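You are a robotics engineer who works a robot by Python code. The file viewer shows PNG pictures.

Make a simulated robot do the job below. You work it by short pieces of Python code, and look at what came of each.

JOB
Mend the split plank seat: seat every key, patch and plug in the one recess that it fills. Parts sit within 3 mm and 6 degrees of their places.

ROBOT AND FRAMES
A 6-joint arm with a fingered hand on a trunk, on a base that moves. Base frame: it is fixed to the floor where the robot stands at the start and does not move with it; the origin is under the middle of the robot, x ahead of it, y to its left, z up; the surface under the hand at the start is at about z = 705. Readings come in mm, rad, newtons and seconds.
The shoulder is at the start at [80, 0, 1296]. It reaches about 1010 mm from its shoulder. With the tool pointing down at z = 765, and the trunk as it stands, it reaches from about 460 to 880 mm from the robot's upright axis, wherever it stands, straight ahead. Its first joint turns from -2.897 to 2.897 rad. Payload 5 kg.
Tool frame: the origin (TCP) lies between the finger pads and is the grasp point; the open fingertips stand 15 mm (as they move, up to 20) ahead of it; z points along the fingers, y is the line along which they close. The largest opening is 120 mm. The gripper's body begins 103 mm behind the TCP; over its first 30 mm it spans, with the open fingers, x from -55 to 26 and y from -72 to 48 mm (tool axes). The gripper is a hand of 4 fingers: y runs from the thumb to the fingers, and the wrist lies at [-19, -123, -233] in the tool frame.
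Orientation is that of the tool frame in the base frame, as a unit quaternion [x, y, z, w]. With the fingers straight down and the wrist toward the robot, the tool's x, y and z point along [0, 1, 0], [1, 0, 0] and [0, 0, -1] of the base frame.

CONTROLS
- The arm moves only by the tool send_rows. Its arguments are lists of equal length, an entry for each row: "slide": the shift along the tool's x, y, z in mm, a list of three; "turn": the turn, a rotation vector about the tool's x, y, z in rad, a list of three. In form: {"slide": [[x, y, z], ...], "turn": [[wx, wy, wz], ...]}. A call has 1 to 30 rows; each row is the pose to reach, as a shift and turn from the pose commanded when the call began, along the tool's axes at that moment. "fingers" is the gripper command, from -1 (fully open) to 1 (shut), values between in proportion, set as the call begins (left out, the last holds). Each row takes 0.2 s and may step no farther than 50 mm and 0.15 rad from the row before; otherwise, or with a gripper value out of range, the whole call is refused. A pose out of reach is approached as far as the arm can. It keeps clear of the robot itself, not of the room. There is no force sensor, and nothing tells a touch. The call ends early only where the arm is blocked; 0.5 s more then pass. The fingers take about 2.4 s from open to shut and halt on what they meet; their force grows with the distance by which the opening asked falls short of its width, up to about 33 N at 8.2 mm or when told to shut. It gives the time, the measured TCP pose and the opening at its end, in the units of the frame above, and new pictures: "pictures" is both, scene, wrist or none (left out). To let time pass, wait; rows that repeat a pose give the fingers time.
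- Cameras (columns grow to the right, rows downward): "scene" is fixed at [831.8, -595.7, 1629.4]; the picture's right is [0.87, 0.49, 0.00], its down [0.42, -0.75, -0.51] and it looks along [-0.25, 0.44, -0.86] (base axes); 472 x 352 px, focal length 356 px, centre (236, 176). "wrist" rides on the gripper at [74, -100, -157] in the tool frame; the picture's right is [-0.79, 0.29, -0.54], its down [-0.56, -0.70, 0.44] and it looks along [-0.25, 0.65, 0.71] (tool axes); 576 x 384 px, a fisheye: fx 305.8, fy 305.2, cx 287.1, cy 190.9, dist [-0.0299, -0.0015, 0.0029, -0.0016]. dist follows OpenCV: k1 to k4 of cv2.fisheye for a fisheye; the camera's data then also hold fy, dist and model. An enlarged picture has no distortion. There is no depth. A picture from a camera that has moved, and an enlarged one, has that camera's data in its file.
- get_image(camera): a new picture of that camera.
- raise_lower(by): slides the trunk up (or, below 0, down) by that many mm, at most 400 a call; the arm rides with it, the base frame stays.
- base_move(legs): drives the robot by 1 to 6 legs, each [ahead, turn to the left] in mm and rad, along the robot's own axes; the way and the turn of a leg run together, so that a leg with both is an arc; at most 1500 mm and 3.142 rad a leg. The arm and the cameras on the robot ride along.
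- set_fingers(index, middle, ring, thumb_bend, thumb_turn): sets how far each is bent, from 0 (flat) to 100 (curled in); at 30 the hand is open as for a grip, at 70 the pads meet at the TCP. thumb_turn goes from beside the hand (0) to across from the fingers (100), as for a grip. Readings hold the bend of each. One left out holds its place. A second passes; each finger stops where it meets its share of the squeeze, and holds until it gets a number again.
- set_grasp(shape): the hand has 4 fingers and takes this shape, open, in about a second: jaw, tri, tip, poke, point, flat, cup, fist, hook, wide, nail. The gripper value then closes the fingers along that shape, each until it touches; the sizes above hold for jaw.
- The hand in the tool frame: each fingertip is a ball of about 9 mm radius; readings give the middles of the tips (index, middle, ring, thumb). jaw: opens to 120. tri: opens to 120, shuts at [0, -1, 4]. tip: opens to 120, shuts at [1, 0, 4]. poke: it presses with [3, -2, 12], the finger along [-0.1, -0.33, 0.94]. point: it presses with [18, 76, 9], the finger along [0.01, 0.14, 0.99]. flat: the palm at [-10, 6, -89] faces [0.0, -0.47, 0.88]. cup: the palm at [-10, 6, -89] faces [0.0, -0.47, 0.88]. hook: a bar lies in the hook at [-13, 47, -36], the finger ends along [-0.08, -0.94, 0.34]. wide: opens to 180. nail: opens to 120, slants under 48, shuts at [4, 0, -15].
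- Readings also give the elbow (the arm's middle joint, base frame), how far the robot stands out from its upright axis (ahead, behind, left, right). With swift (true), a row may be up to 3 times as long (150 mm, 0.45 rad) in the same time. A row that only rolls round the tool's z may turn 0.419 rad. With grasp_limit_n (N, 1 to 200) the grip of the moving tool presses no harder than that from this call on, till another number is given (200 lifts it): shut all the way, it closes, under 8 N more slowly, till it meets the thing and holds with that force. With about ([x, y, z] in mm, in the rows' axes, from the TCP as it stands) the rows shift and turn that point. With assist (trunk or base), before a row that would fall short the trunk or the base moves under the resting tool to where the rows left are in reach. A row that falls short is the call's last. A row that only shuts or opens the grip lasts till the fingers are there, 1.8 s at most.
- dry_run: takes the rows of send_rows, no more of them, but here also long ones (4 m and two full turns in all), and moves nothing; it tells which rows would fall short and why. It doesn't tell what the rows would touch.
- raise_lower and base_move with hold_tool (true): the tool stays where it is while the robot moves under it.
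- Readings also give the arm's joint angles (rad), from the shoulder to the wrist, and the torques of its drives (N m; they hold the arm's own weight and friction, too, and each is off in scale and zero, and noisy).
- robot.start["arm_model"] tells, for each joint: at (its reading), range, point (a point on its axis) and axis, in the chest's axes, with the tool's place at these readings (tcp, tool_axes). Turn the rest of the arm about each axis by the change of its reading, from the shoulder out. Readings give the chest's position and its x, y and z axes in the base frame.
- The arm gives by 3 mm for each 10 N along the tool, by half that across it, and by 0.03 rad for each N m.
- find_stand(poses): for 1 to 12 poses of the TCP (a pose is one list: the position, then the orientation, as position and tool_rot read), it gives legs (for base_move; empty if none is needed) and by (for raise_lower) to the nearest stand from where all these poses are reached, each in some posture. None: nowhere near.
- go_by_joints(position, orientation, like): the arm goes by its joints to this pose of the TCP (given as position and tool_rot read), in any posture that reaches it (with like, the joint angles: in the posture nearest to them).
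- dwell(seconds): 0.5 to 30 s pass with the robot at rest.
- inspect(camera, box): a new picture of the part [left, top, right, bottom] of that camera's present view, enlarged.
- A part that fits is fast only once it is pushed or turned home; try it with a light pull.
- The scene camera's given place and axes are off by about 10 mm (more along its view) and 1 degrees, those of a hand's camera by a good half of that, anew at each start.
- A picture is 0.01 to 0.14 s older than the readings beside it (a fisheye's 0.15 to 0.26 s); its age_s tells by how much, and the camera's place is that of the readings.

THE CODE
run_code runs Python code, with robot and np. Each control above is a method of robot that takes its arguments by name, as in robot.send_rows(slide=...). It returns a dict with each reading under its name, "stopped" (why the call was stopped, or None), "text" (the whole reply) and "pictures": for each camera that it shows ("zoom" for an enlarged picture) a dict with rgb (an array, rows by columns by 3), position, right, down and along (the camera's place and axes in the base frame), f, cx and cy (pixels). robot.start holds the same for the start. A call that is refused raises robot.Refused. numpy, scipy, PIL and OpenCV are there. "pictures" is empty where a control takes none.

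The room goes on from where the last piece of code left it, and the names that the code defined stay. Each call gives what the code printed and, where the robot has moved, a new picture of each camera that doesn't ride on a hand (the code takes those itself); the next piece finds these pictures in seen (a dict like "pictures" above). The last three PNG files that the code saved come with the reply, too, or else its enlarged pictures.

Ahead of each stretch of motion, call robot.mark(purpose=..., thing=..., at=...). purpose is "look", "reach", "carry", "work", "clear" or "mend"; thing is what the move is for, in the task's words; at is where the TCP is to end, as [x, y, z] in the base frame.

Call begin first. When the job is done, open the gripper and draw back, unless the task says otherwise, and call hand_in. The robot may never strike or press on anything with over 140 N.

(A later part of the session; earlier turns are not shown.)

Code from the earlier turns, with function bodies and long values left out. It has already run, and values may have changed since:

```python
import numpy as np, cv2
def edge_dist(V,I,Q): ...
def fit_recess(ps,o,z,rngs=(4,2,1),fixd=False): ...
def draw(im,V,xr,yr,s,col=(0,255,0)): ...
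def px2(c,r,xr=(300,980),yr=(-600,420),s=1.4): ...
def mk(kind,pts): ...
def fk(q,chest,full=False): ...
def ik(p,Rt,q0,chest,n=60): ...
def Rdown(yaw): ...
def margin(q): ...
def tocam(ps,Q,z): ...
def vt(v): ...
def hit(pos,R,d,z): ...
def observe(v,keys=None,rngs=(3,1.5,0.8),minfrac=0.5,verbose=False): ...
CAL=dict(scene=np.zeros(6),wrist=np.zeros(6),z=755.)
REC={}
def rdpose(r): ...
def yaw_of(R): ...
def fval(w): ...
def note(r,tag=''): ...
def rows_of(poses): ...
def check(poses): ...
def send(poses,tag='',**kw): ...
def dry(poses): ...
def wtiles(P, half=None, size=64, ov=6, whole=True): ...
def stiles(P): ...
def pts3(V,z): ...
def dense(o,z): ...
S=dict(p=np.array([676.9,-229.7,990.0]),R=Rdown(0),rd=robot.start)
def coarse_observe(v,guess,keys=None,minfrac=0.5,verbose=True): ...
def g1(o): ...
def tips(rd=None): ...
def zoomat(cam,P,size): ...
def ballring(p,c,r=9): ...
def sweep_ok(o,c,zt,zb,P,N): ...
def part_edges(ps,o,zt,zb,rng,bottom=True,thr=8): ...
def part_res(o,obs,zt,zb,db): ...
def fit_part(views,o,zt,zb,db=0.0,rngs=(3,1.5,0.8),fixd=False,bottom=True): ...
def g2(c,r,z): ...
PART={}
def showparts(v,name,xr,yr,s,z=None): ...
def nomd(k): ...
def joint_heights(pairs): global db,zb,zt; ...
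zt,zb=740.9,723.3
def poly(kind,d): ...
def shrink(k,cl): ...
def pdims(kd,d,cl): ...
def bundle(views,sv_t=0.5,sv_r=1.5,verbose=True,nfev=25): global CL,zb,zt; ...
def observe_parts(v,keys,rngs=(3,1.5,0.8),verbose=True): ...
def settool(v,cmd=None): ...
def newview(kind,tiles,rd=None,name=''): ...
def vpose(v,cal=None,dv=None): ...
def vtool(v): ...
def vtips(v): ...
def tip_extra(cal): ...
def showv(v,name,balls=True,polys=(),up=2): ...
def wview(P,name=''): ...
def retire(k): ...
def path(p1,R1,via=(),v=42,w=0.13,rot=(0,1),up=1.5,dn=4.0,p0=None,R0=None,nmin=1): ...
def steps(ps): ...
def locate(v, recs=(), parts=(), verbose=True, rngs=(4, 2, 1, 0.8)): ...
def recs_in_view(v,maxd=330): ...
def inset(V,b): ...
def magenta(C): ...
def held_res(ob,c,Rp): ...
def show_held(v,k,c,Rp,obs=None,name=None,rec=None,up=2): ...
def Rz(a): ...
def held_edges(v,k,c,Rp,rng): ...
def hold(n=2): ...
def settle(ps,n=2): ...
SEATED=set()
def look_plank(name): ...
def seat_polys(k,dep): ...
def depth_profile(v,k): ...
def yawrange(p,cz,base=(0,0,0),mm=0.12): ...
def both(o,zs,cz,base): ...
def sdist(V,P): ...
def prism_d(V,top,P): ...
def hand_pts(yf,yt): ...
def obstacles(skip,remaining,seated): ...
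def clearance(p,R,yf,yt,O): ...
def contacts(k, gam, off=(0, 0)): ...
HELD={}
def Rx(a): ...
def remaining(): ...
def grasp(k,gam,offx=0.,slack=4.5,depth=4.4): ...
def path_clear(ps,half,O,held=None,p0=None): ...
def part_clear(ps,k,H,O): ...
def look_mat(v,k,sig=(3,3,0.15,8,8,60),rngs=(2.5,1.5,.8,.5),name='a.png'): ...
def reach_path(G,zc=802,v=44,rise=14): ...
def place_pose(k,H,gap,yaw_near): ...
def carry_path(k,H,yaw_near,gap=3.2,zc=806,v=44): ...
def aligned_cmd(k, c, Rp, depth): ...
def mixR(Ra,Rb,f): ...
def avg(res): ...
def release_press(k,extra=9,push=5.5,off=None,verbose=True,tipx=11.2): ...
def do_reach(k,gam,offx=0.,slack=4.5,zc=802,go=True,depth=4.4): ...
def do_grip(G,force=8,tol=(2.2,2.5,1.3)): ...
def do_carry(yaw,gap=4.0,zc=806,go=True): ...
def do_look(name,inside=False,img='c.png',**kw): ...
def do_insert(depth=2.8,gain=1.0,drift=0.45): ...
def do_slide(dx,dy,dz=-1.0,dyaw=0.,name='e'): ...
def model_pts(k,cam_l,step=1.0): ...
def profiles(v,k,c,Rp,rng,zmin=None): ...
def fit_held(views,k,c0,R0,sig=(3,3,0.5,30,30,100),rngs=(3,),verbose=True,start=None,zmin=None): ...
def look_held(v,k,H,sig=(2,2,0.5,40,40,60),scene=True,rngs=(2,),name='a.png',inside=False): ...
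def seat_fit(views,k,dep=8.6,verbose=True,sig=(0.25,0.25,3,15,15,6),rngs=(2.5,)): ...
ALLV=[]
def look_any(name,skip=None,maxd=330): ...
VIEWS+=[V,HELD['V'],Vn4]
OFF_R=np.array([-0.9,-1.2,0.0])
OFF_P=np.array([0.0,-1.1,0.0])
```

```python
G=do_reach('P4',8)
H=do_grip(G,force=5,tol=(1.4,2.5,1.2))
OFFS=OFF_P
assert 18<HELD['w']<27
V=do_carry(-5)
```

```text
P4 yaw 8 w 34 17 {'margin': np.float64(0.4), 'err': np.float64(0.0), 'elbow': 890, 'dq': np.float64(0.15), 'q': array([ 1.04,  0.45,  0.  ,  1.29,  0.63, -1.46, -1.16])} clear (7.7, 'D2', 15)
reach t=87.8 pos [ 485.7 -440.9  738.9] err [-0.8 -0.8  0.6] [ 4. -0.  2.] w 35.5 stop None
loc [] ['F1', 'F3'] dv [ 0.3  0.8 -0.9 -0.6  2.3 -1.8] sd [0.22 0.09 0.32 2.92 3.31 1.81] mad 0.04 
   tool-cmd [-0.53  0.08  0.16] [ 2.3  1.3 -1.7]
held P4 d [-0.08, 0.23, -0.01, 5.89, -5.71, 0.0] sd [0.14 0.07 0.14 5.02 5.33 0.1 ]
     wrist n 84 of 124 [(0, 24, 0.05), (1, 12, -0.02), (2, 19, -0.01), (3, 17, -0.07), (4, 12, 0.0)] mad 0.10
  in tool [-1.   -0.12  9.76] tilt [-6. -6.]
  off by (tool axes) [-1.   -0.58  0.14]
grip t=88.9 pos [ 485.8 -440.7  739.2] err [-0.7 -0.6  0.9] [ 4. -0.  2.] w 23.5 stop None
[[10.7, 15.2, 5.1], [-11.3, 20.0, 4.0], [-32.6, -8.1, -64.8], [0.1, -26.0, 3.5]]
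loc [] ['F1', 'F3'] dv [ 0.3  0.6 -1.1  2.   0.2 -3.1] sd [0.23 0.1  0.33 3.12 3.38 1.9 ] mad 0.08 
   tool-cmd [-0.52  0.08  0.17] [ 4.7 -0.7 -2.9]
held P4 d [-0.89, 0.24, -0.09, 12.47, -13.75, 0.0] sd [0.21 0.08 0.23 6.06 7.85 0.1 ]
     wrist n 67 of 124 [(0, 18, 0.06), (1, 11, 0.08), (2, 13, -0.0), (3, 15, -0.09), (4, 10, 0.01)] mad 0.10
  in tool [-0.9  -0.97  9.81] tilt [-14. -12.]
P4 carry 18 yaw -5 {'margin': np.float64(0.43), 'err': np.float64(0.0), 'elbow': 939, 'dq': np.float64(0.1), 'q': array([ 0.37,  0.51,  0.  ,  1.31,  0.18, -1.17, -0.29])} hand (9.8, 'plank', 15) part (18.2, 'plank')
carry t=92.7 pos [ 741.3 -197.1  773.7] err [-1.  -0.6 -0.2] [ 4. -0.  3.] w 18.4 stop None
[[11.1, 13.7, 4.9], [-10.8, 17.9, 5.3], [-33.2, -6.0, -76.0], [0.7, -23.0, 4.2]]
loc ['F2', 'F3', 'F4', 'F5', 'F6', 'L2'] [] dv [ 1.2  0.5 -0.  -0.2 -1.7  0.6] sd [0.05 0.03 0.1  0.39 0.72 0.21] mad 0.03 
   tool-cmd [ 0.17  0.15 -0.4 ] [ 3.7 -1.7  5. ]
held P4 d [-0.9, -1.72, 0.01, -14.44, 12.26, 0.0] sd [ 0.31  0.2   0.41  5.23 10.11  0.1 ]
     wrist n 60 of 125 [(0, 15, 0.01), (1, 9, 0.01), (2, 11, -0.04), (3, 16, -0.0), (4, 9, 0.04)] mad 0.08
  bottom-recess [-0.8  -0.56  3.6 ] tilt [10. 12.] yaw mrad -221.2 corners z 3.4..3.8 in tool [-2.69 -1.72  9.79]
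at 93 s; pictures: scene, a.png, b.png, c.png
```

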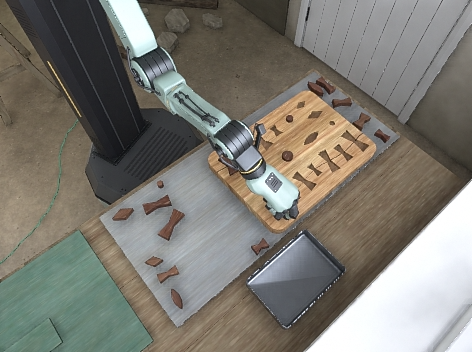

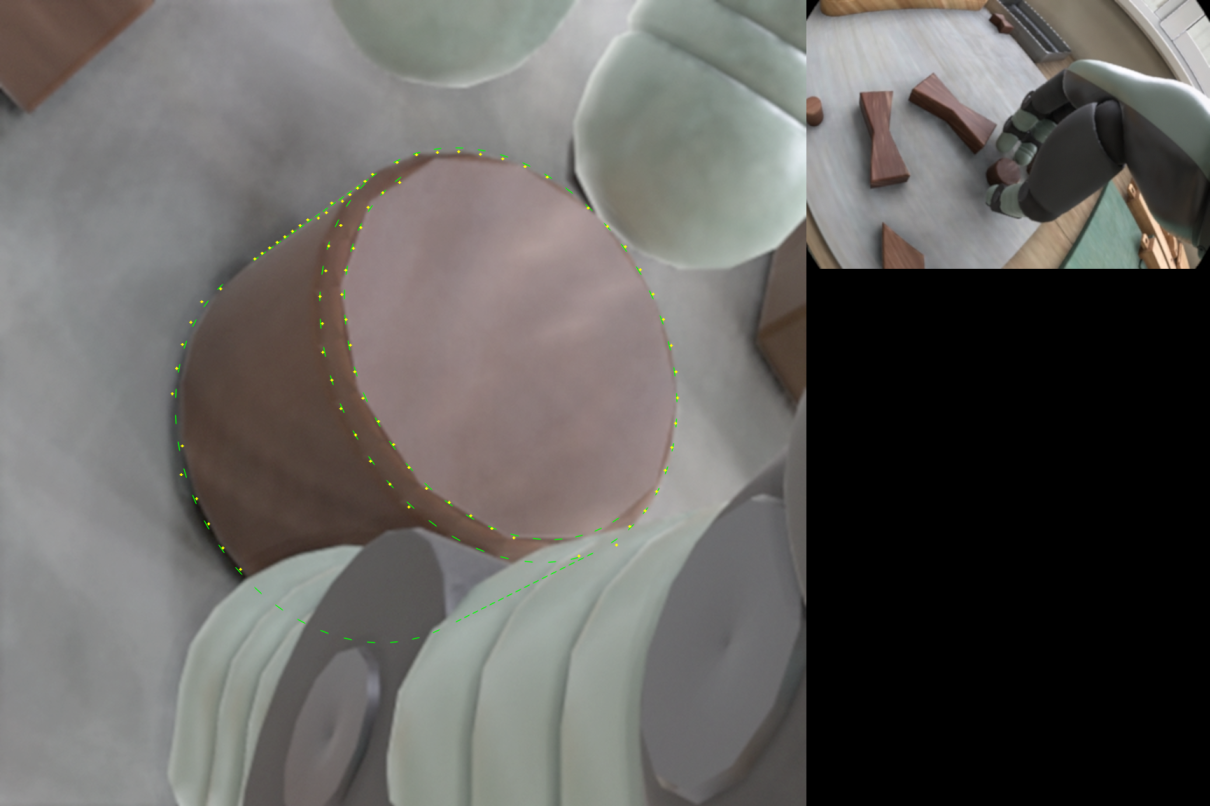

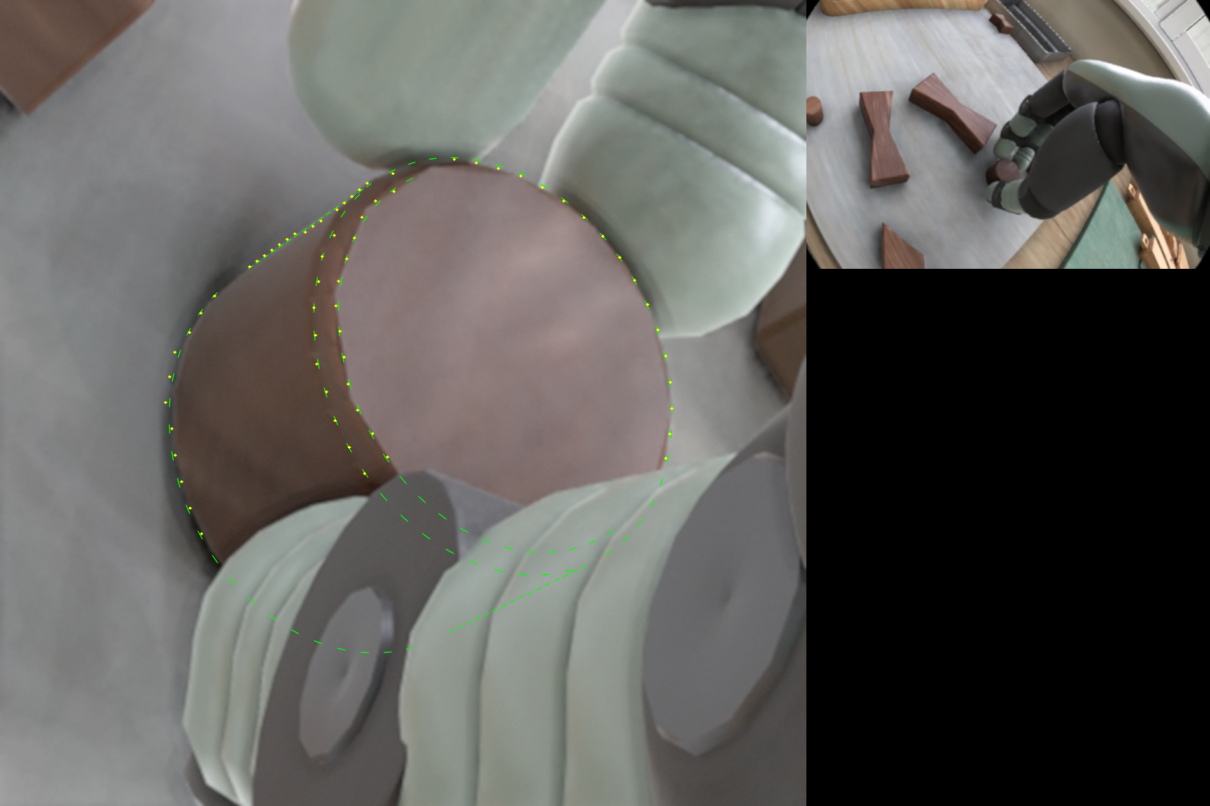

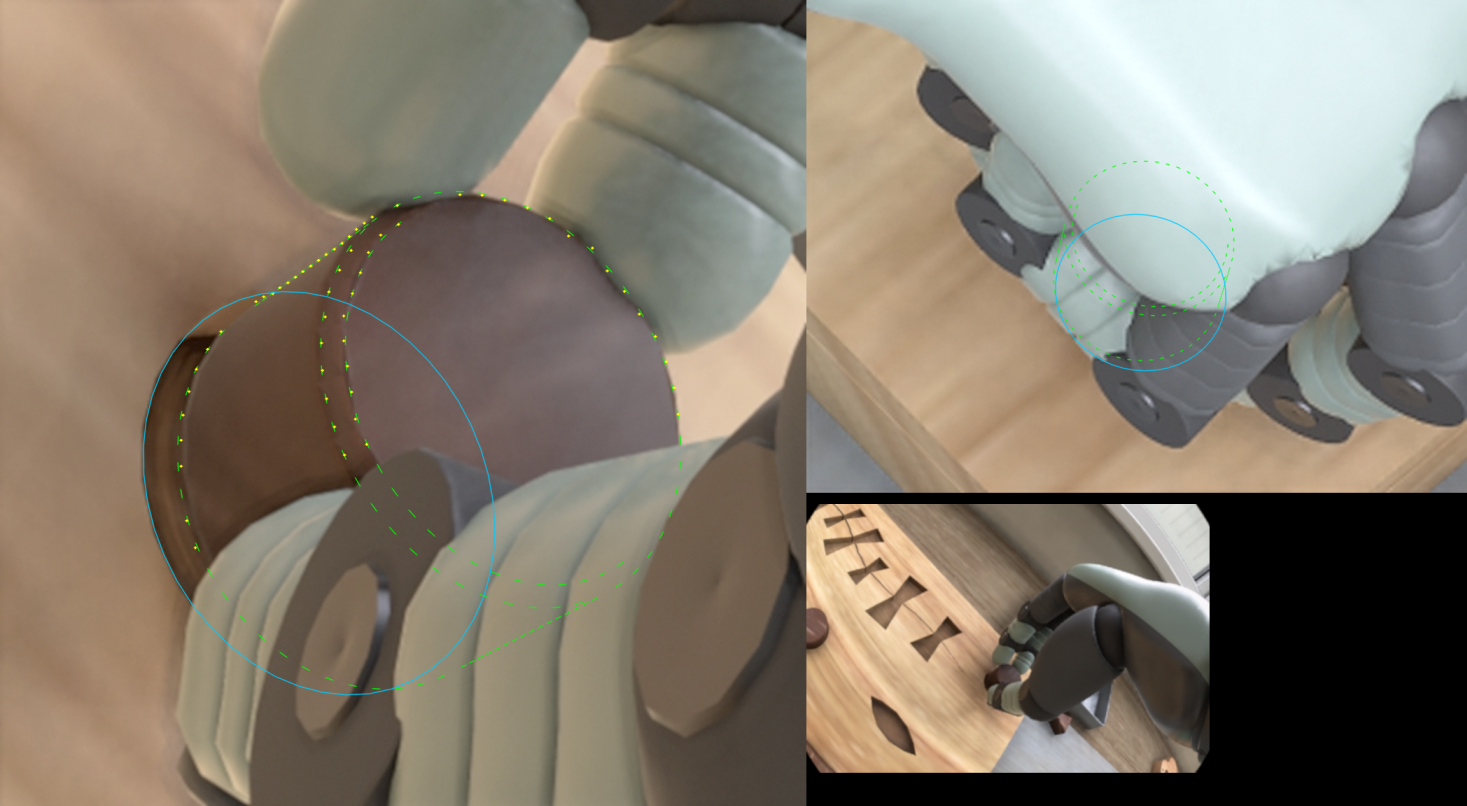

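```python
V=do_insert(drift=0.55)
```

```text
shift [ 0.7   1.01 -3.78] [12.3 -9.7 -0. ] gap 3.6
insert t=94.7 pos [ 741.8 -195.6  768.5] err [-1.2 -0.1  1.2] [-4.  2.  6.] w 18.4 stop None
[[11.1, 13.7, 4.9], [-10.8, 17.9, 5.3], [-33.2, -6.0, -76.0], [0.7, -23.0, 4.2]]
loc ['F2', 'F3', 'F4', 'F5', 'F6', 'L2'] [] dv [ 0.7 -0.7 -0.9  0.6 -0.6 -1.5] sd [0.05 0.03 0.09 0.38 0.7  0.21] mad 0.04 
   tool-cmd [ 0.17 -0.75  1.1 ] [-3.8  0.4  5. ]
held P4 d [-0.2, 0.12, 0.05, 5.92, 13.49, 0.0] sd [ 0.5   0.33  0.63  6.52 10.59  0.1 ]
     wrist n 49 of 99 [(0, 17, 0.01), (2, 11, -0.07), (3, 13, -0.01), (4, 8, 0.06)] mad 0.08
  bottom-recess [-0.27 -0.18 -1.45] tilt [16.  1.] yaw mrad -221.2 corners z -1.7..-1.2 in tool [-2.58 -1.93  9.73]
at 95 s; pictures: scene, a.png
```

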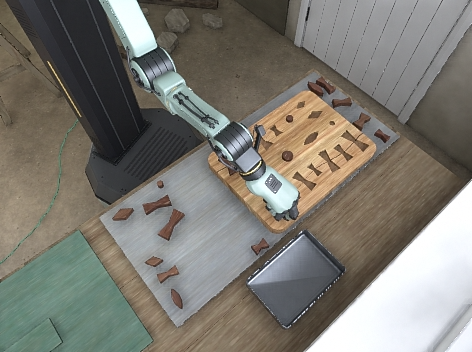

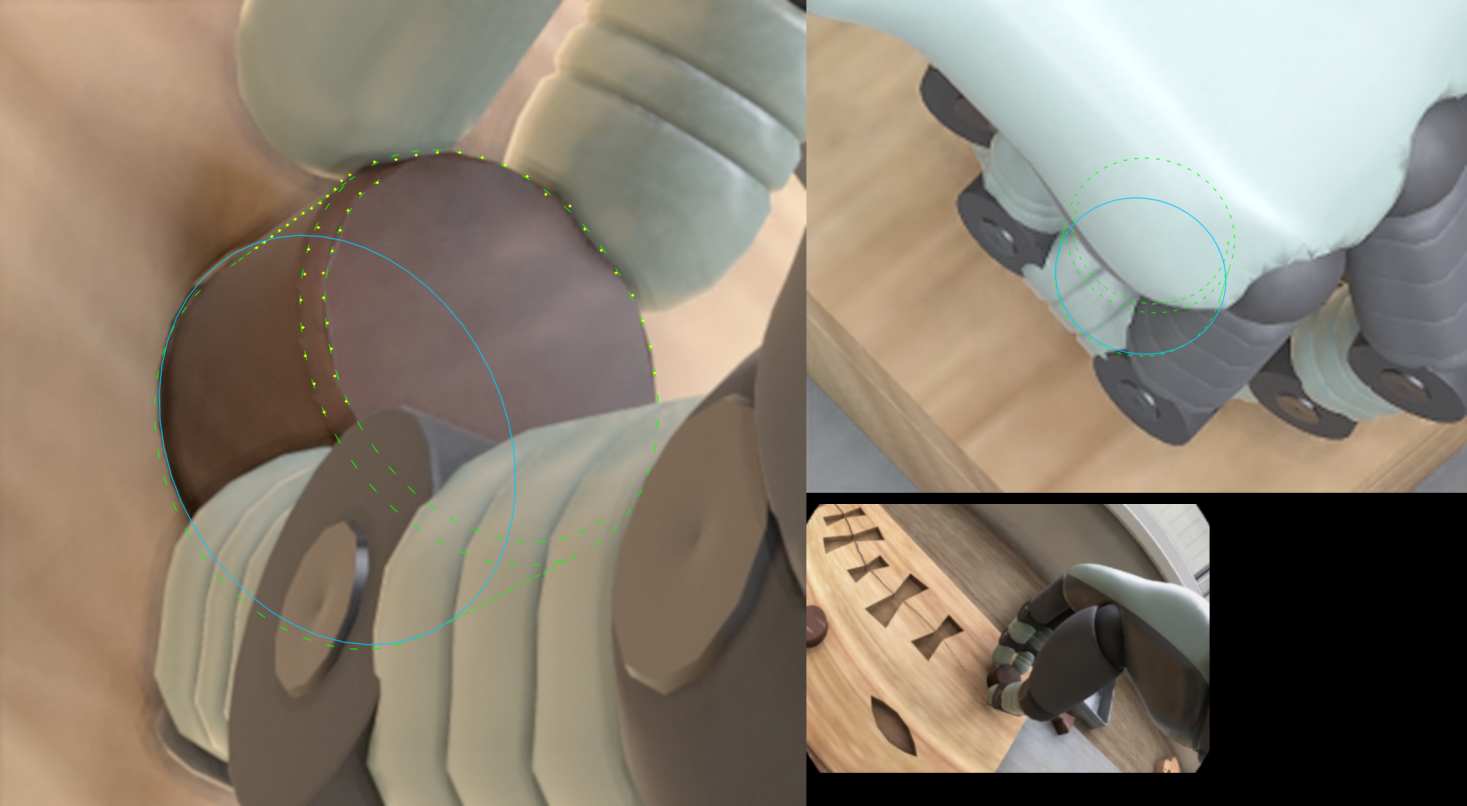

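```python
V=release_press('P4',extra=13)
```

```text
[ 0.9  0.3  5.4 12.4 12.4 11.8  3.7  4.5  3.   2.   0. ] {'margin': np.float64(0.73), 'err': np.float64(0.0), 'elbow': 954, 'dq': np.float64(0.05), 'q': array([ 0.4 ,  0.48,  0.  ,  1.36,  0.19, -1.25, -0.31])}
press t=98.0 pos [ 717.  -207.   774.2] err [ 0.7 -0.2  4. ] [ 2. -2. -1.] w 30.4 stop None
[[10.5, 23.7, 4.4], [-11.9, 24.9, 5.0], [-33.3, -8.7, -65.9], [0.1, -25.8, 3.6]]
loc ['F3', 'F4', 'F5', 'F6', 'L2'] [] dv [-0.1 -0.1  0.6 -4.5 -0.5  0.6] sd [0.06 0.03 0.14 0.47 0.89 0.28] mad 0.04 
   tool-cmd [ 0.26 -0.15  5.11] [-2.9 -3.8 -0.5]
held P4 d [-0.01, 0.12, -0.05, 11.15, 2.55, -0.0] sd [0.2  0.13 0.29 7.79 8.63 0.1 ]
     wrist n 67 of 84 [(0, 12, -0.01), (2, 24, -0.08), (3, 14, -0.08), (4, 17, 0.09)] mad 0.09
  seat P4 bottom below rim 8.65 tilt [  3. -11.]
at 98 s; pictures: scene, a.png
```

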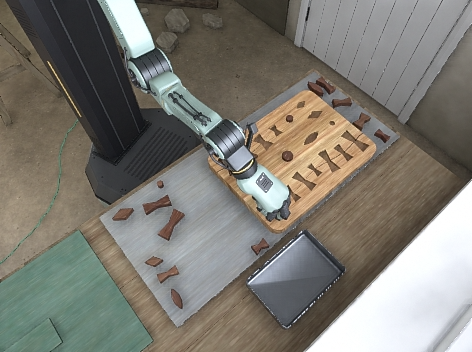

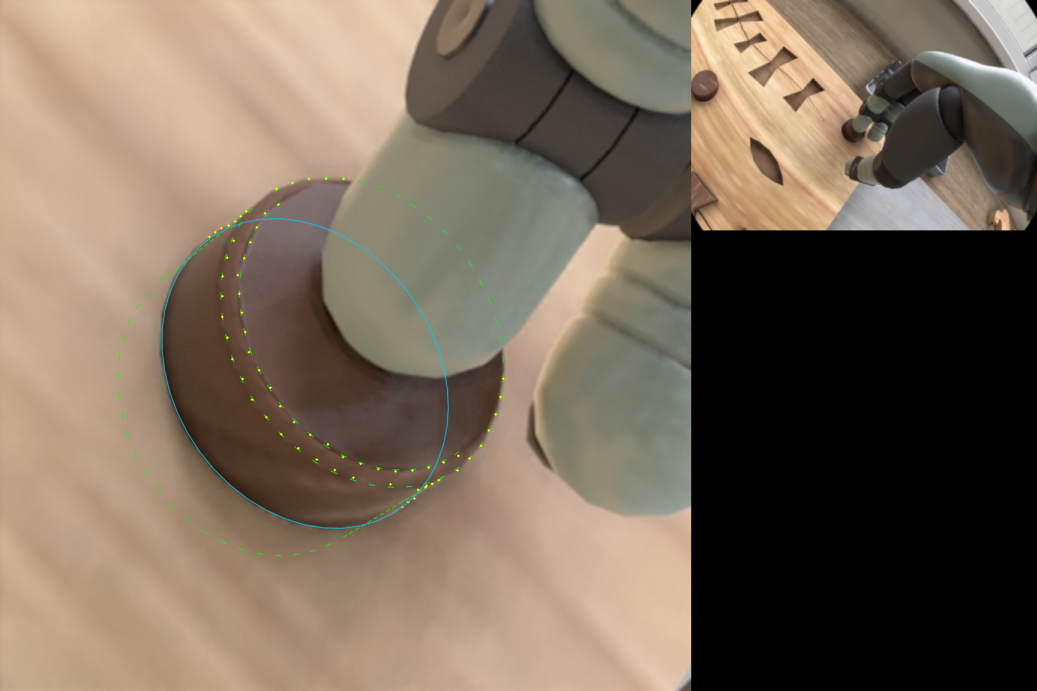

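```python
def do_grip(G,force=8,tol=(2.2,2.5,1.3)):
    k=G['k']; e=G['err']-[0,0,0.3]
    assert np.abs(e).max()<5
    if (np.abs(e)>np.array(tol)).any():
        t=S['p']+S['R']@e*0.8; send([(S['p']+(t-S['p'])*.6,S['R']),(t,S['R'])],'adj')
    r=send(hold(3),'grip',fingers=1,grasp_limit_n=force); print(r['fingertips'])
    V=look_any(k+'b',k); c,Rp,H=look_mat(V,k,sig=(3,3,0.25,25,25,80),rngs=(3.5,),name='b.png'); HELD.update(k=k,H=H,w=r['width']); return H
OFFS=OFF_R
G=do_reach('F1',180)
H=do_grip(G,force=8)
OFFS=OFF_P
assert 76<HELD['w']<86
V=do_carry(-14)
```

```text
F1 yaw 273 w 93 19 {'margin': np.float64(0.42), 'err': np.float64(0.0), 'elbow': 909, 'dq': np.float64(0.11), 'q': array([ 0.54,  0.23,  0.  ,  1.63, -0.54, -1.47,  0.93])} clear (20.8, 'D2', 17)
reach t=102.1 pos [ 505.3 -367.3  737.5] err [-0.5 -0.6 -0.8] [-4. -4. -1.] w 93.7 stop None
loc [] ['L2', 'F6', 'F3', 'D1'] dv [-0.4  0.7  0.1 -0.6 -4.1  3. ] sd [0.19 0.12 0.22 2.29 0.6  1.35] mad 0.07 
   tool-cmd [-1.57 -0.33 -0.37] [-4.7 -7.   2.8]
held F1 d [-0.28, -0.56, -0.06, -2.54, 10.12, -0.1] sd [0.06 0.12 0.14 3.27 4.13 1.77]
     wrist n 363 of 476 [(0, 96, 0.06), (1, 96, 0.06), (2, 70, -0.06), (3, 16, 0.09), (4, 85, -0.05)] mad 0.08
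  in tool [0.26 0.51 9.28] tilt [10.  3.]
  off by (tool axes) [ 0.26  1.4  -0.28]
grip t=103.6 pos [ 505.4 -367.2  737.6] err [-0.4 -0.5 -0.7] [-4. -4. -1.] w 78.5 stop None
[[12.0, 48.1, 5.3], [-11.0, 47.6, 5.3], [-33.0, -8.2, -70.6], [0.4, -49.3, 3.2]]
loc [] ['L2', 'F6', 'F3', 'D1'] dv [-0.6  0.4 -0.3  0.5 -4.1  2.6] sd [0.19 0.11 0.22 2.29 0.6  1.35] mad 0.07 
   tool-cmd [-1.64 -0.53 -0.69] [-3.5 -7.1  2.3]
held F1 d [-0.59, -0.32, -0.02, -6.99, 27.73, -7.3] sd [0.09 0.16 0.21 4.01 4.49 1.77]
     wrist n 347 of 476 [(0, 95, 0.02), (1, 91, 0.02), (2, 63, -0.04), (3, 16, 0.01), (4, 82, -0.02)] mad 0.05
  in tool [0.05 0.08 8.91] tilt [28.  7.]
F1 carry 24 yaw -14 {'margin': np.float64(0.39), 'err': np.float64(0.0), 'elbow': 909, 'dq': np.float64(0.12), 'q': array([-0.21,  0.77,  0.  ,  0.83, -0.3 , -1.  ,  0.55])} hand (8.7, 'plank', 21) part (18.1, 'plank')
carry t=108.6 pos [845.  134.4 775.2] err [-1.5  1.1  2.2] [3. 2. 2.] w 78.6 stop None
[[11.1, 48.3, 4.4], [-11.0, 47.6, 5.3], [-32.6, -4.1, -78.1], [0.4, -49.3, 3.2]]
loc ['F3', 'F4'] ['F4', 'N2', 'F2'] dv [ 0.3  0.4 -0.5 -0.6  0.3  1.9] sd [0.07 0.07 0.08 0.65 1.05 0.39] mad 0.07 
   tool-cmd [-0.52  0.38  1.7 ] [1.9 1.8 4.5]
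held F1 d [-0.2, 0.3, -0.2, 54.02, -11.42, 1.42] sd [0.18 0.18 0.32 5.   4.68 2.33]
     wrist n 350 of 476 [(0, 95, 0.03), (1, 77, -0.0), (2, 88, 0.06), (3, 16, 0.1), (4, 74, -0.04)] mad 0.06
     scene points 137
  bottom-recess [-0.64  2.28  5.51] tilt [-10. -54.] yaw mrad 4.2 corners z 4.4..6.6 in tool [ 0.28 -0.19  9.12]
  bottom-recess [-1.13  2.49  5.96] tilt [ -8. -51.] yaw mrad 4.1 corners z 4.9..7.0 in tool [ 0.42 -0.7   8.66]
at 109 s; pictures: scene, a.png, b.png, c.png
```

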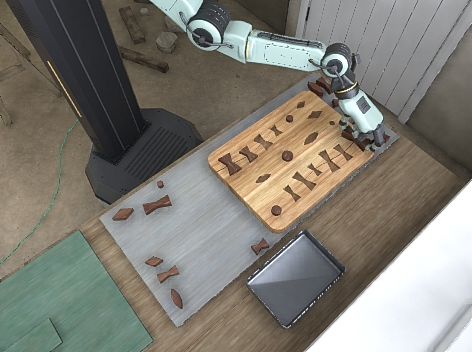

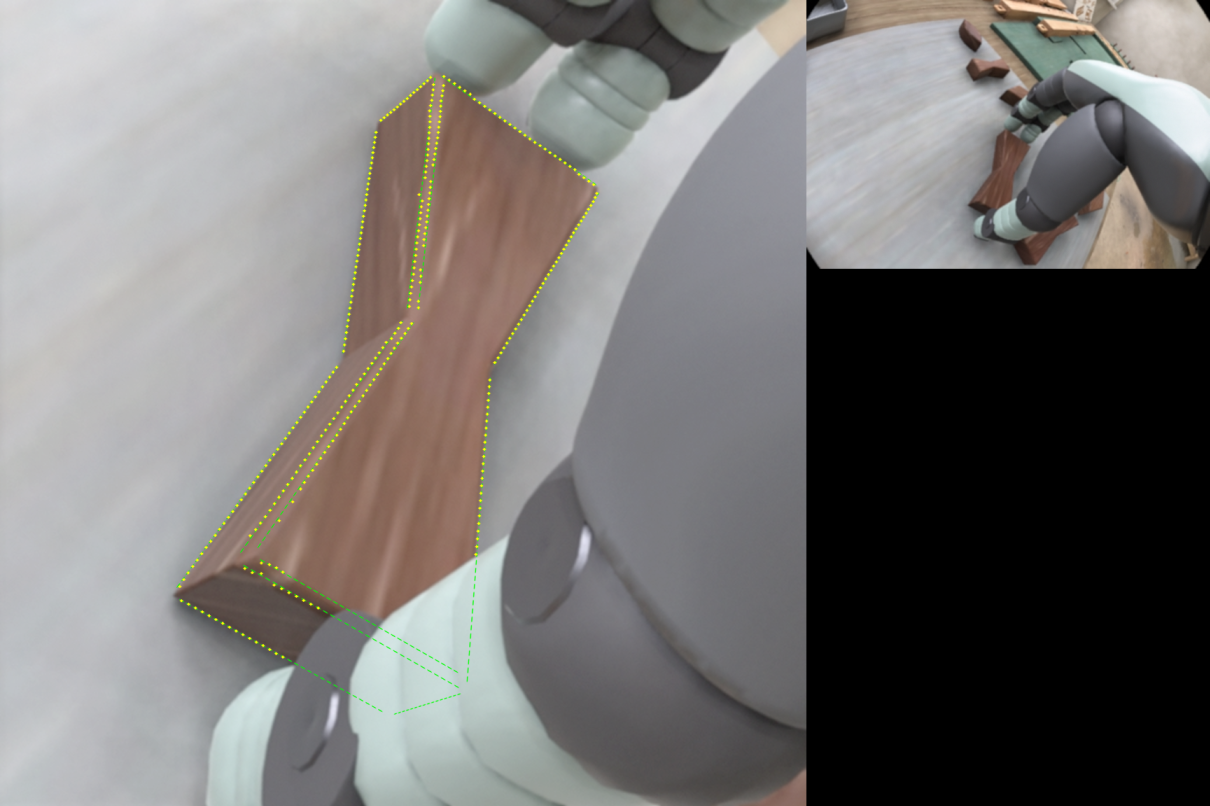

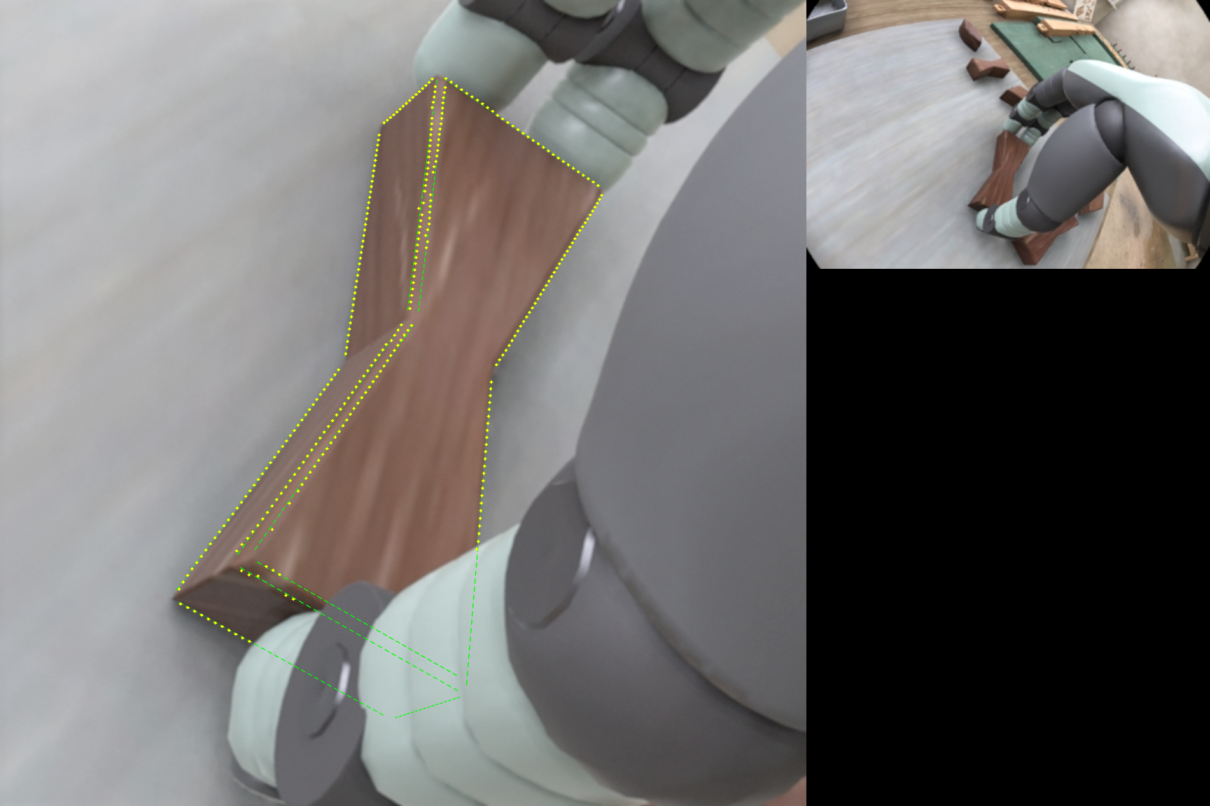

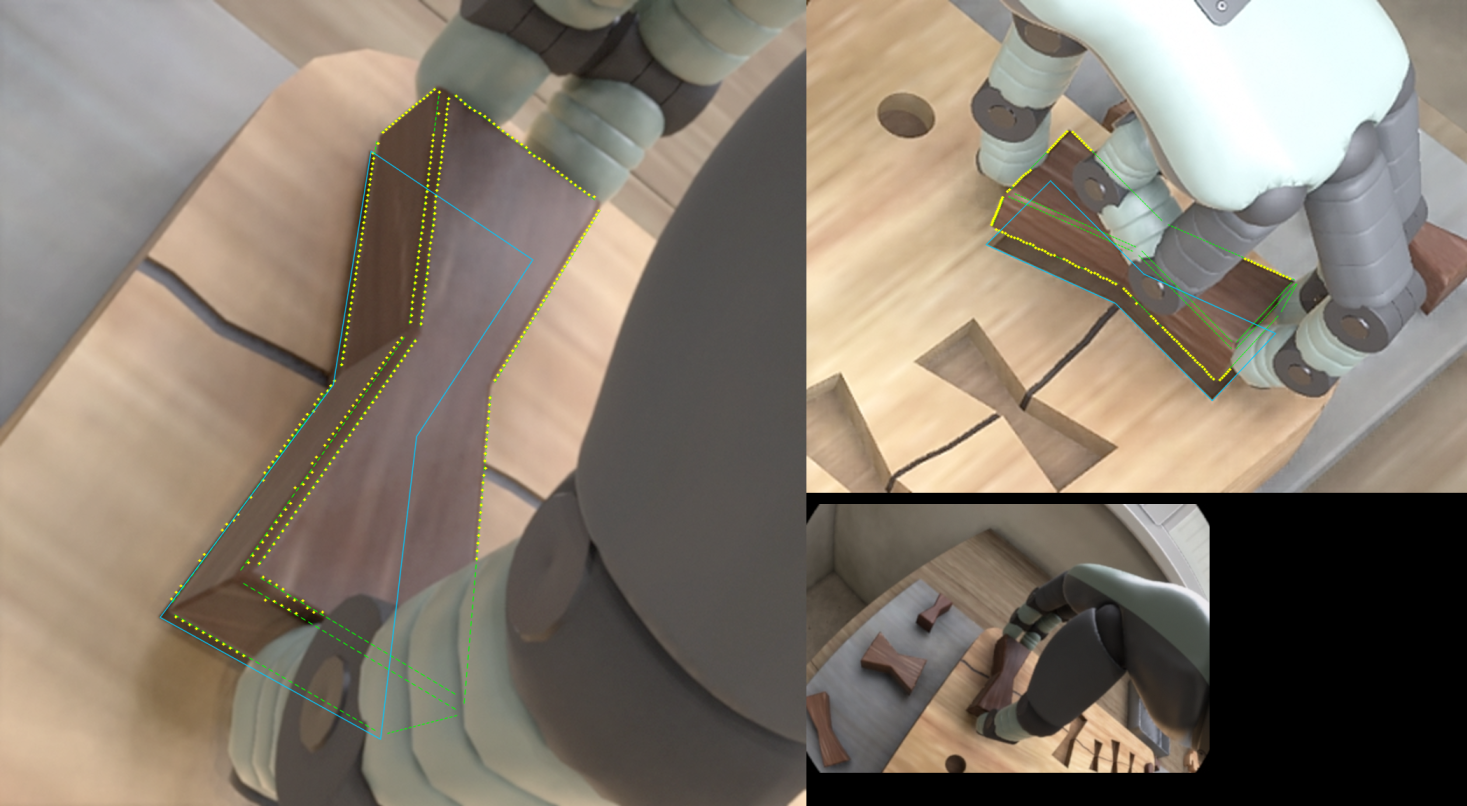

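```python
OFFS=np.array([0,-0.6,0.]); V=do_insert(drift=0.55)
```

```text
shift [ 0.75 -0.99 -4.75] [-52.7   9.5  -4.1] gap 5.7
insert t=110.5 pos [847.3 131.1 767.9] err [ 0.1 -1.2  2.5] [ 0. -5.  0.] w 78.5 stop None
[[11.1, 48.3, 4.4], [-11.0, 47.6, 5.3], [-32.6, -4.1, -78.1], [0.4, -49.3, 3.2]]
loc ['F3', 'F4'] ['F4', 'N2'] dv [-0.4 -0.3  0.4  1.4  0.5  2.2] sd [0.08 0.08 0.09 0.71 1.16 0.54] mad 0.07 
   tool-cmd [ 0.28 -0.79  3.55] [ 2.2 -4.6  3.3]
held F1 d [0.52, -0.91, -0.67, -33.32, -2.7, 5.06] sd [0.29 0.32 0.45 6.99 4.47 2.2 ]
     wrist n 279 of 364 [(0, 95, 0.02), (2, 90, 0.04), (3, 16, 0.06), (4, 78, 0.0)] mad 0.06
     scene points 77
  bottom-recess [ 1.16 -1.92 -0.66] tilt [-9. 33.] yaw mrad 4.4 corners z -1.9..0.6 in tool [-0.39  0.26  9.58]
  bottom-recess [ 0.2  -0.98  0.33] tilt [ 1. 18.] yaw mrad -1.2 corners z -0.1..0.8 in tool [ 0.17 -0.75  8.56]
at 111 s; pictures: scene, a.png
```

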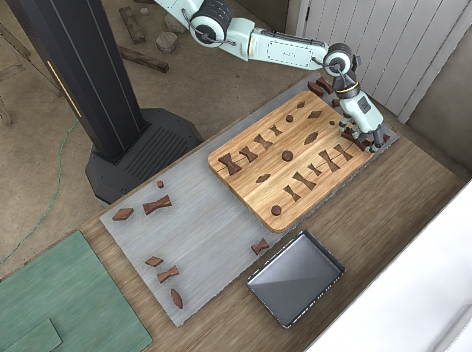

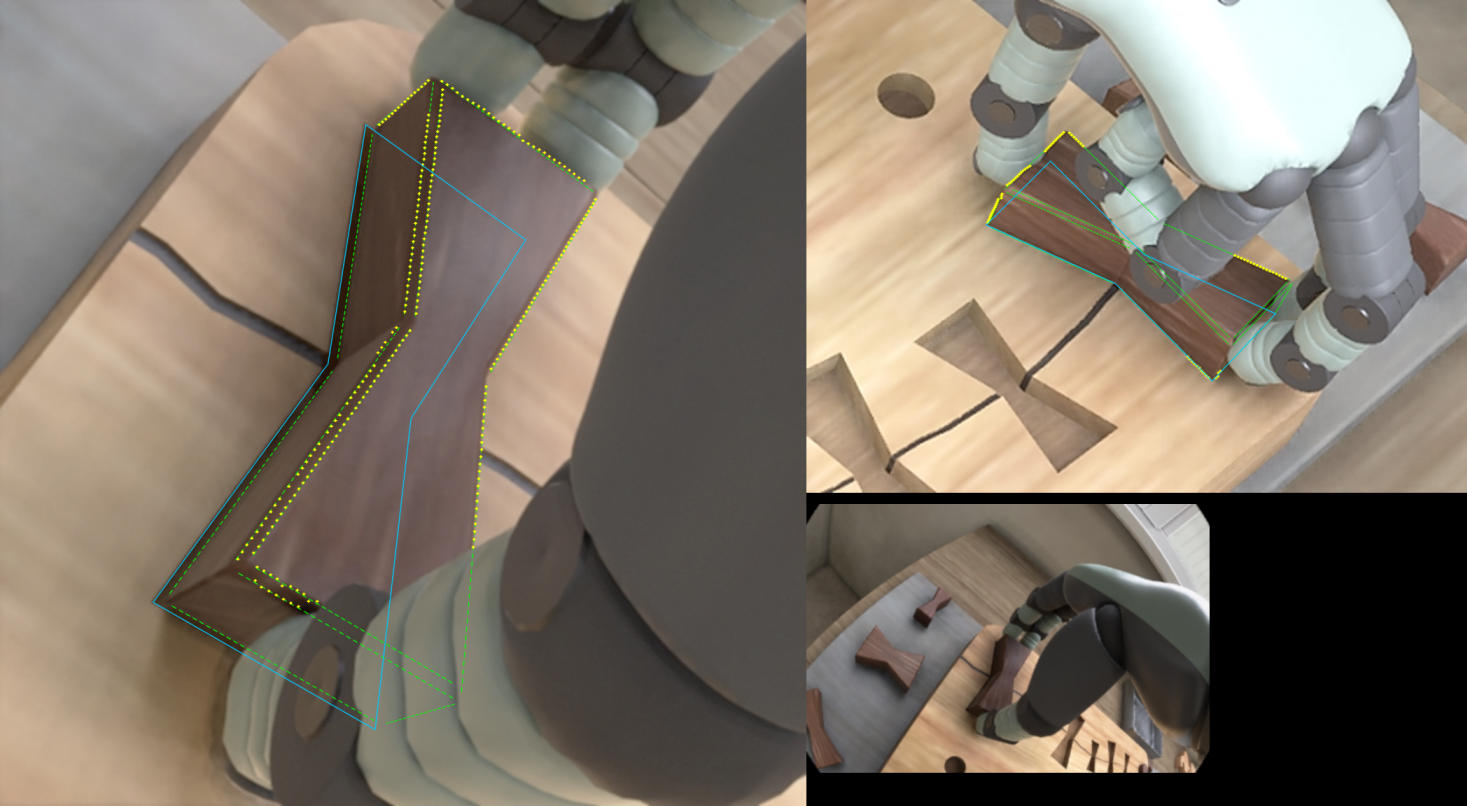

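```python
V=do_slide(-0.45,1.35,-0.3,0.0)
```

```text
slide t=111.8 pos [847.  132.3 764.4] err [ 0.2 -1.3 -0.7] [ 2. -4.  0.] w 78.5 stop None
[[11.1, 48.3, 4.4], [-11.0, 47.6, 5.3], [-32.6, -4.1, -78.1], [0.4, -49.3, 3.2]]
loc ['F3', 'F4'] ['F4', 'N2'] dv [-0.8  0.5  1.5  0.6 -0.2  2.6] sd [0.08 0.08 0.09 0.69 1.14 0.54] mad 0.07 
   tool-cmd [ 0.4  -0.89  1.16] [ 2.2 -4.2  3.5]
held F1 d [0.55, -0.56, -0.74, -7.37, -9.54, 4.0] sd [0.3  0.34 0.47 7.39 4.43 2.26]
     wrist n 272 of 358 [(0, 95, 0.02), (2, 90, 0.04), (3, 13, 0.1), (4, 74, 0.02)] mad 0.06
     scene points 62
  bottom-recess [ 0.97 -0.83 -3.59] tilt [-13.  33.] yaw mrad 5.8 corners z -5.0..-2.2 in tool [-0.51  0.41  9.83]
  bottom-recess [ 0.29 -0.27 -3.19] tilt [-3. 19.] yaw mrad 1.3 corners z -3.8..-2.6 in tool [-0.23 -0.26  9.41]
at 112 s; pictures: scene, a.png
```

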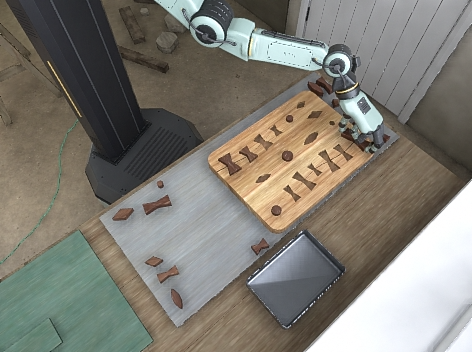

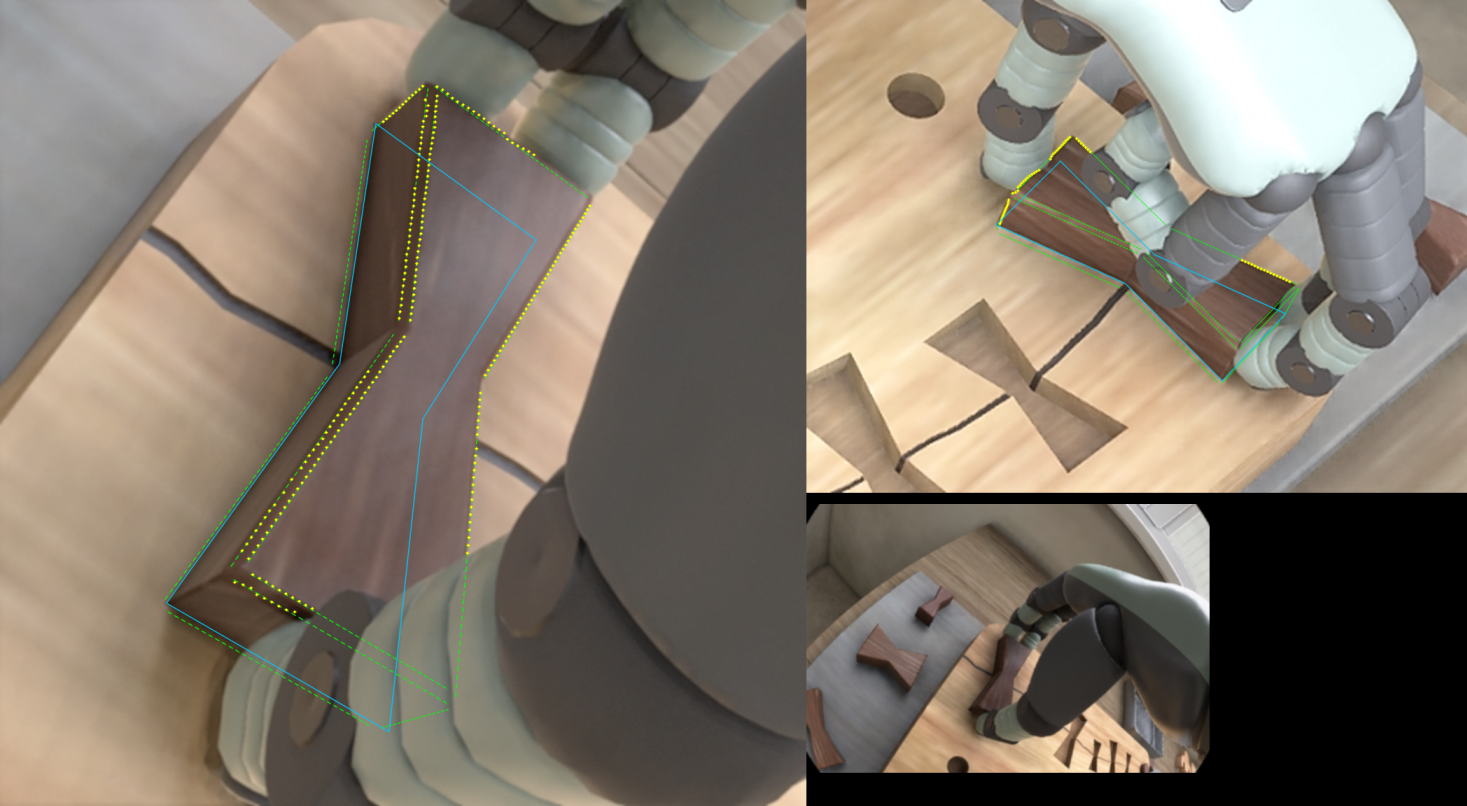

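```python
def avg(res):
    if len(res)==1: return res[0]
    return res[0][0]*.2+res[1][0]*.8,mixR(res[0][1],res[1][1],.8)
V=release_press('F1')
OFFS=np.array([0,-0.5,0.])
G=do_reach('F5',0,go=False)
```

```text
[ 0.9  0.3  6.3 14.5 15.  15.2 14.3  4.3  4.5  3.   2.   0. ] {'margin': np.float64(0.72), 'err': np.float64(0.0), 'elbow': 990, 'dq': np.float64(0.1), 'q': array([-0.24,  0.63,  0.  ,  1.1 , -0.3 , -1.19,  0.52])}
press t=115.2 pos [793.6 135.  773.6] err [ 0.5 -0.3  2.6] [  2. -15.   0.] w 86.1 stop None
[[10.8, 54.1, 5.1], [-11.6, 52.7, 5.4], [-32.6, -8.2, -66.3], [0.4, -54.0, 3.3]]
loc ['F4', 'F5', 'P1', 'L1'] ['F4', 'N2', 'F2'] dv [-0.5 -0.1  0.9  0.4  3.2  1. ] sd [0.04 0.05 0.07 0.32 0.72 0.26] mad 0.07 
   tool-cmd [ 0.57 -0.41  4.32] [  1.4 -12.6   1.9]
held F1 d [0.13, 0.05, 0.44, 13.42, -4.56, 0.44] sd [0.19 0.15 0.24 7.63 2.73 1.98]
     wrist n 249 of 348 [(0, 52, 0.07), (2, 103, 0.1), (3, 15, -0.01), (4, 79, -0.01)] mad 0.08
  seat F1 bottom below rim 8.16 tilt [ -5. -13.]
F5 yaw -22 w 77 14 {'margin': np.float64(0.54), 'err': np.float64(0.0), 'elbow': 970, 'dq': np.float64(0.09), 'q': array([-0.64,  0.55,  0.  ,  1.13, -0.57, -1.34,  1.06])} clear (8.4, 'F2', 12)
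at 115 s; pictures: scene, a.png
```

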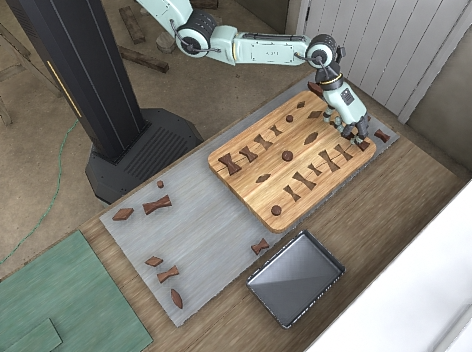

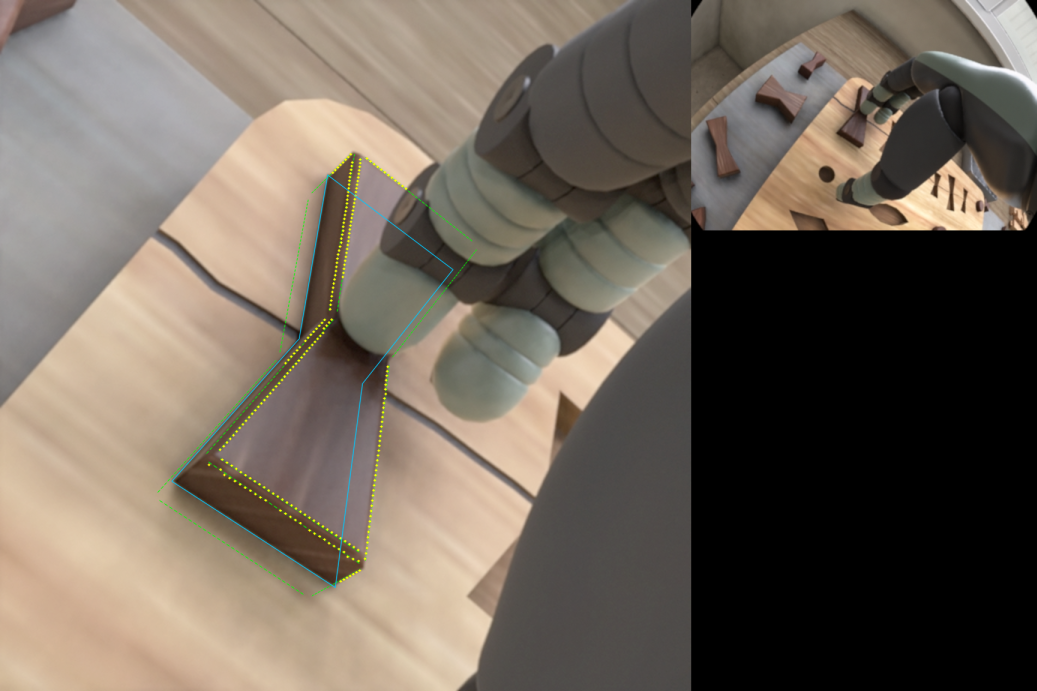

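```python
VIEWS+=[v for v in ALLV if v['name'] in('F1c','F1p','F1b','P4b','P4c','N3c')]; bundle(VIEWS,0.7,2.5,verbose=True)
SEAT={}
def scene_zoom_part(k,c): return zoomat('scene',c,int(max(40,(max(PART[k]['d'])*1.5+35)*.42)))
def measure_seated(keys,dep=None,sig=None):
    for k in keys:
        o=REC[k]; c0=np.array([o['x'],o['y'],CAL['z']-8.5+(zt-zb)/2]); Z=scene_zoom_part(k,c0)
        c,Rp,obs=fit_held([Z],k,c0,Rz(o['a']),sig=(0.5,0.5,0.05,1,1,12),rngs=(2,),verbose=False,zmin=CAL['z']+1.5)
        n=len(obs[0]['P']) if obs else 0
        print(k,np.round(c-c0,2),'yaw %.1f'%(((np.arctan2(Rp[1,0],Rp[0,0])-o['a']+np.pi)%(2*np.pi)-np.pi)*1000),'n',n,'of',obs[0]['n'] if obs else 0)
        if obs and n>0.55*obs[0]['n']: SEAT[k]=(c-np.array([o['x'],o['y'],CAL['z']]),Rp)
measure_seated(['P2','N4','P3','N3','P4'])
```

```text
it 9 scene [  7.1  -3.6 -22.  -19.2  -0.8  -0.1] +- [0.6 0.7 1.  0.3 0.5 0.6]
wrist [-0.7  7.3  4.9  2.9 13.5 -0. ] +- [0.5 0.5 0.7 0.8 0.7 0.8]
z 750.89 +- 0.9 zt 737.84 zb 719.48 cl 0.35 xy sd [0.5 0.4]
   s0 [0. 0. 0. 0. 0. 0.] [0.03 0.14]
   s1 [0. 0. 0. 0. 0. 0.] [0.04 0.  ]
   w0 [-0.  -0.8  0.2  0.  -1.1  0.8] [0.05 0.25]
   w1 [ 0.2  1.   1.2  1.  -1.6  1.5] [0.04 0.1 ]
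   w2 [ 0.4  0.2  1.7  1.1 -0.6 -9.5] [0.02 0.09]
   g [-0.6  0.1  0.  -0.7 -1.4  0. ] [0.03 0.03]
   w3 [-0.4  0.1 -0.7 -1.1  0.6 -0.3] [0.03 0.06]
   s2 [0. 0. 0. 0. 0. 0.] [0.   0.12]
   w4 [ 0.4 -0.4 -0.2 -0.3 -0.6  1.6] [0.03 0.33]
   w5 [-0.3 -0.3 -0.4 -1.   0.1  0.4] [0.02 0.  ]
   w6 [-0.2 -0.5  0.8 -2.6  0.6 -1.3] [0.02 0.  ]
   w7 [-0.7 -0.1  0.1 -0.4 -0.1  0.2] [0.02 0.  ]
   w11 [ 0.2 -0.5 -0.5 -0.3  0.4 -0.1] [0.02 0.  ]
   N3b [-0.4  0.2 -0.3  0.5  0.   0.7] [0.   0.09]
   P3e [ 0.  -0.2 -0.4  0.4 -1.2  1.6] [0.03 0.  ]
   n4a [ 0.6 -0.2 -0.1  0.6 -1.4  1.3] [0.   0.04]
   N3c [ 0.   0.3 -0.6  0.3 -0.1  0.6] [0.03 0.  ]
   P4b [ 0.3  0.5 -0.9  0.6  0.5 -1.7] [0.   0.07]
   P4c [ 1.1  0.5  0.1 -0.5 -1.9  0.2] [0.03 0.  ]
   F1b [-0.3  0.2 -0.1  0.7 -2.3  1.5] [0.   0.06]
   F1c [ 0.4  0.1 -0.6 -0.7  0.4  1.5] [0.04 0.09]
   F1p [-0.5 -0.3  0.8 -0.2  3.   0.6] [0.04 0.15]
P2 [-0.14  0.45  0.01] yaw 0.0 n 38 of 38
N4 [-0.31  0.57  0.01] yaw -0.7 n 113 of 115
P3 [-0.1 -0.1  0. ] yaw -0.0 n 38 of 38
N3 [-0.2   0.63  0.01] yaw -2.5 n 88 of 90
P4 [-0.16  0.07  0.  ] yaw -0.0 n 38 of 38
at 115 s; pictures: 1330_zoom.png, 1331_zoom.png, 1332_zoom.png
```

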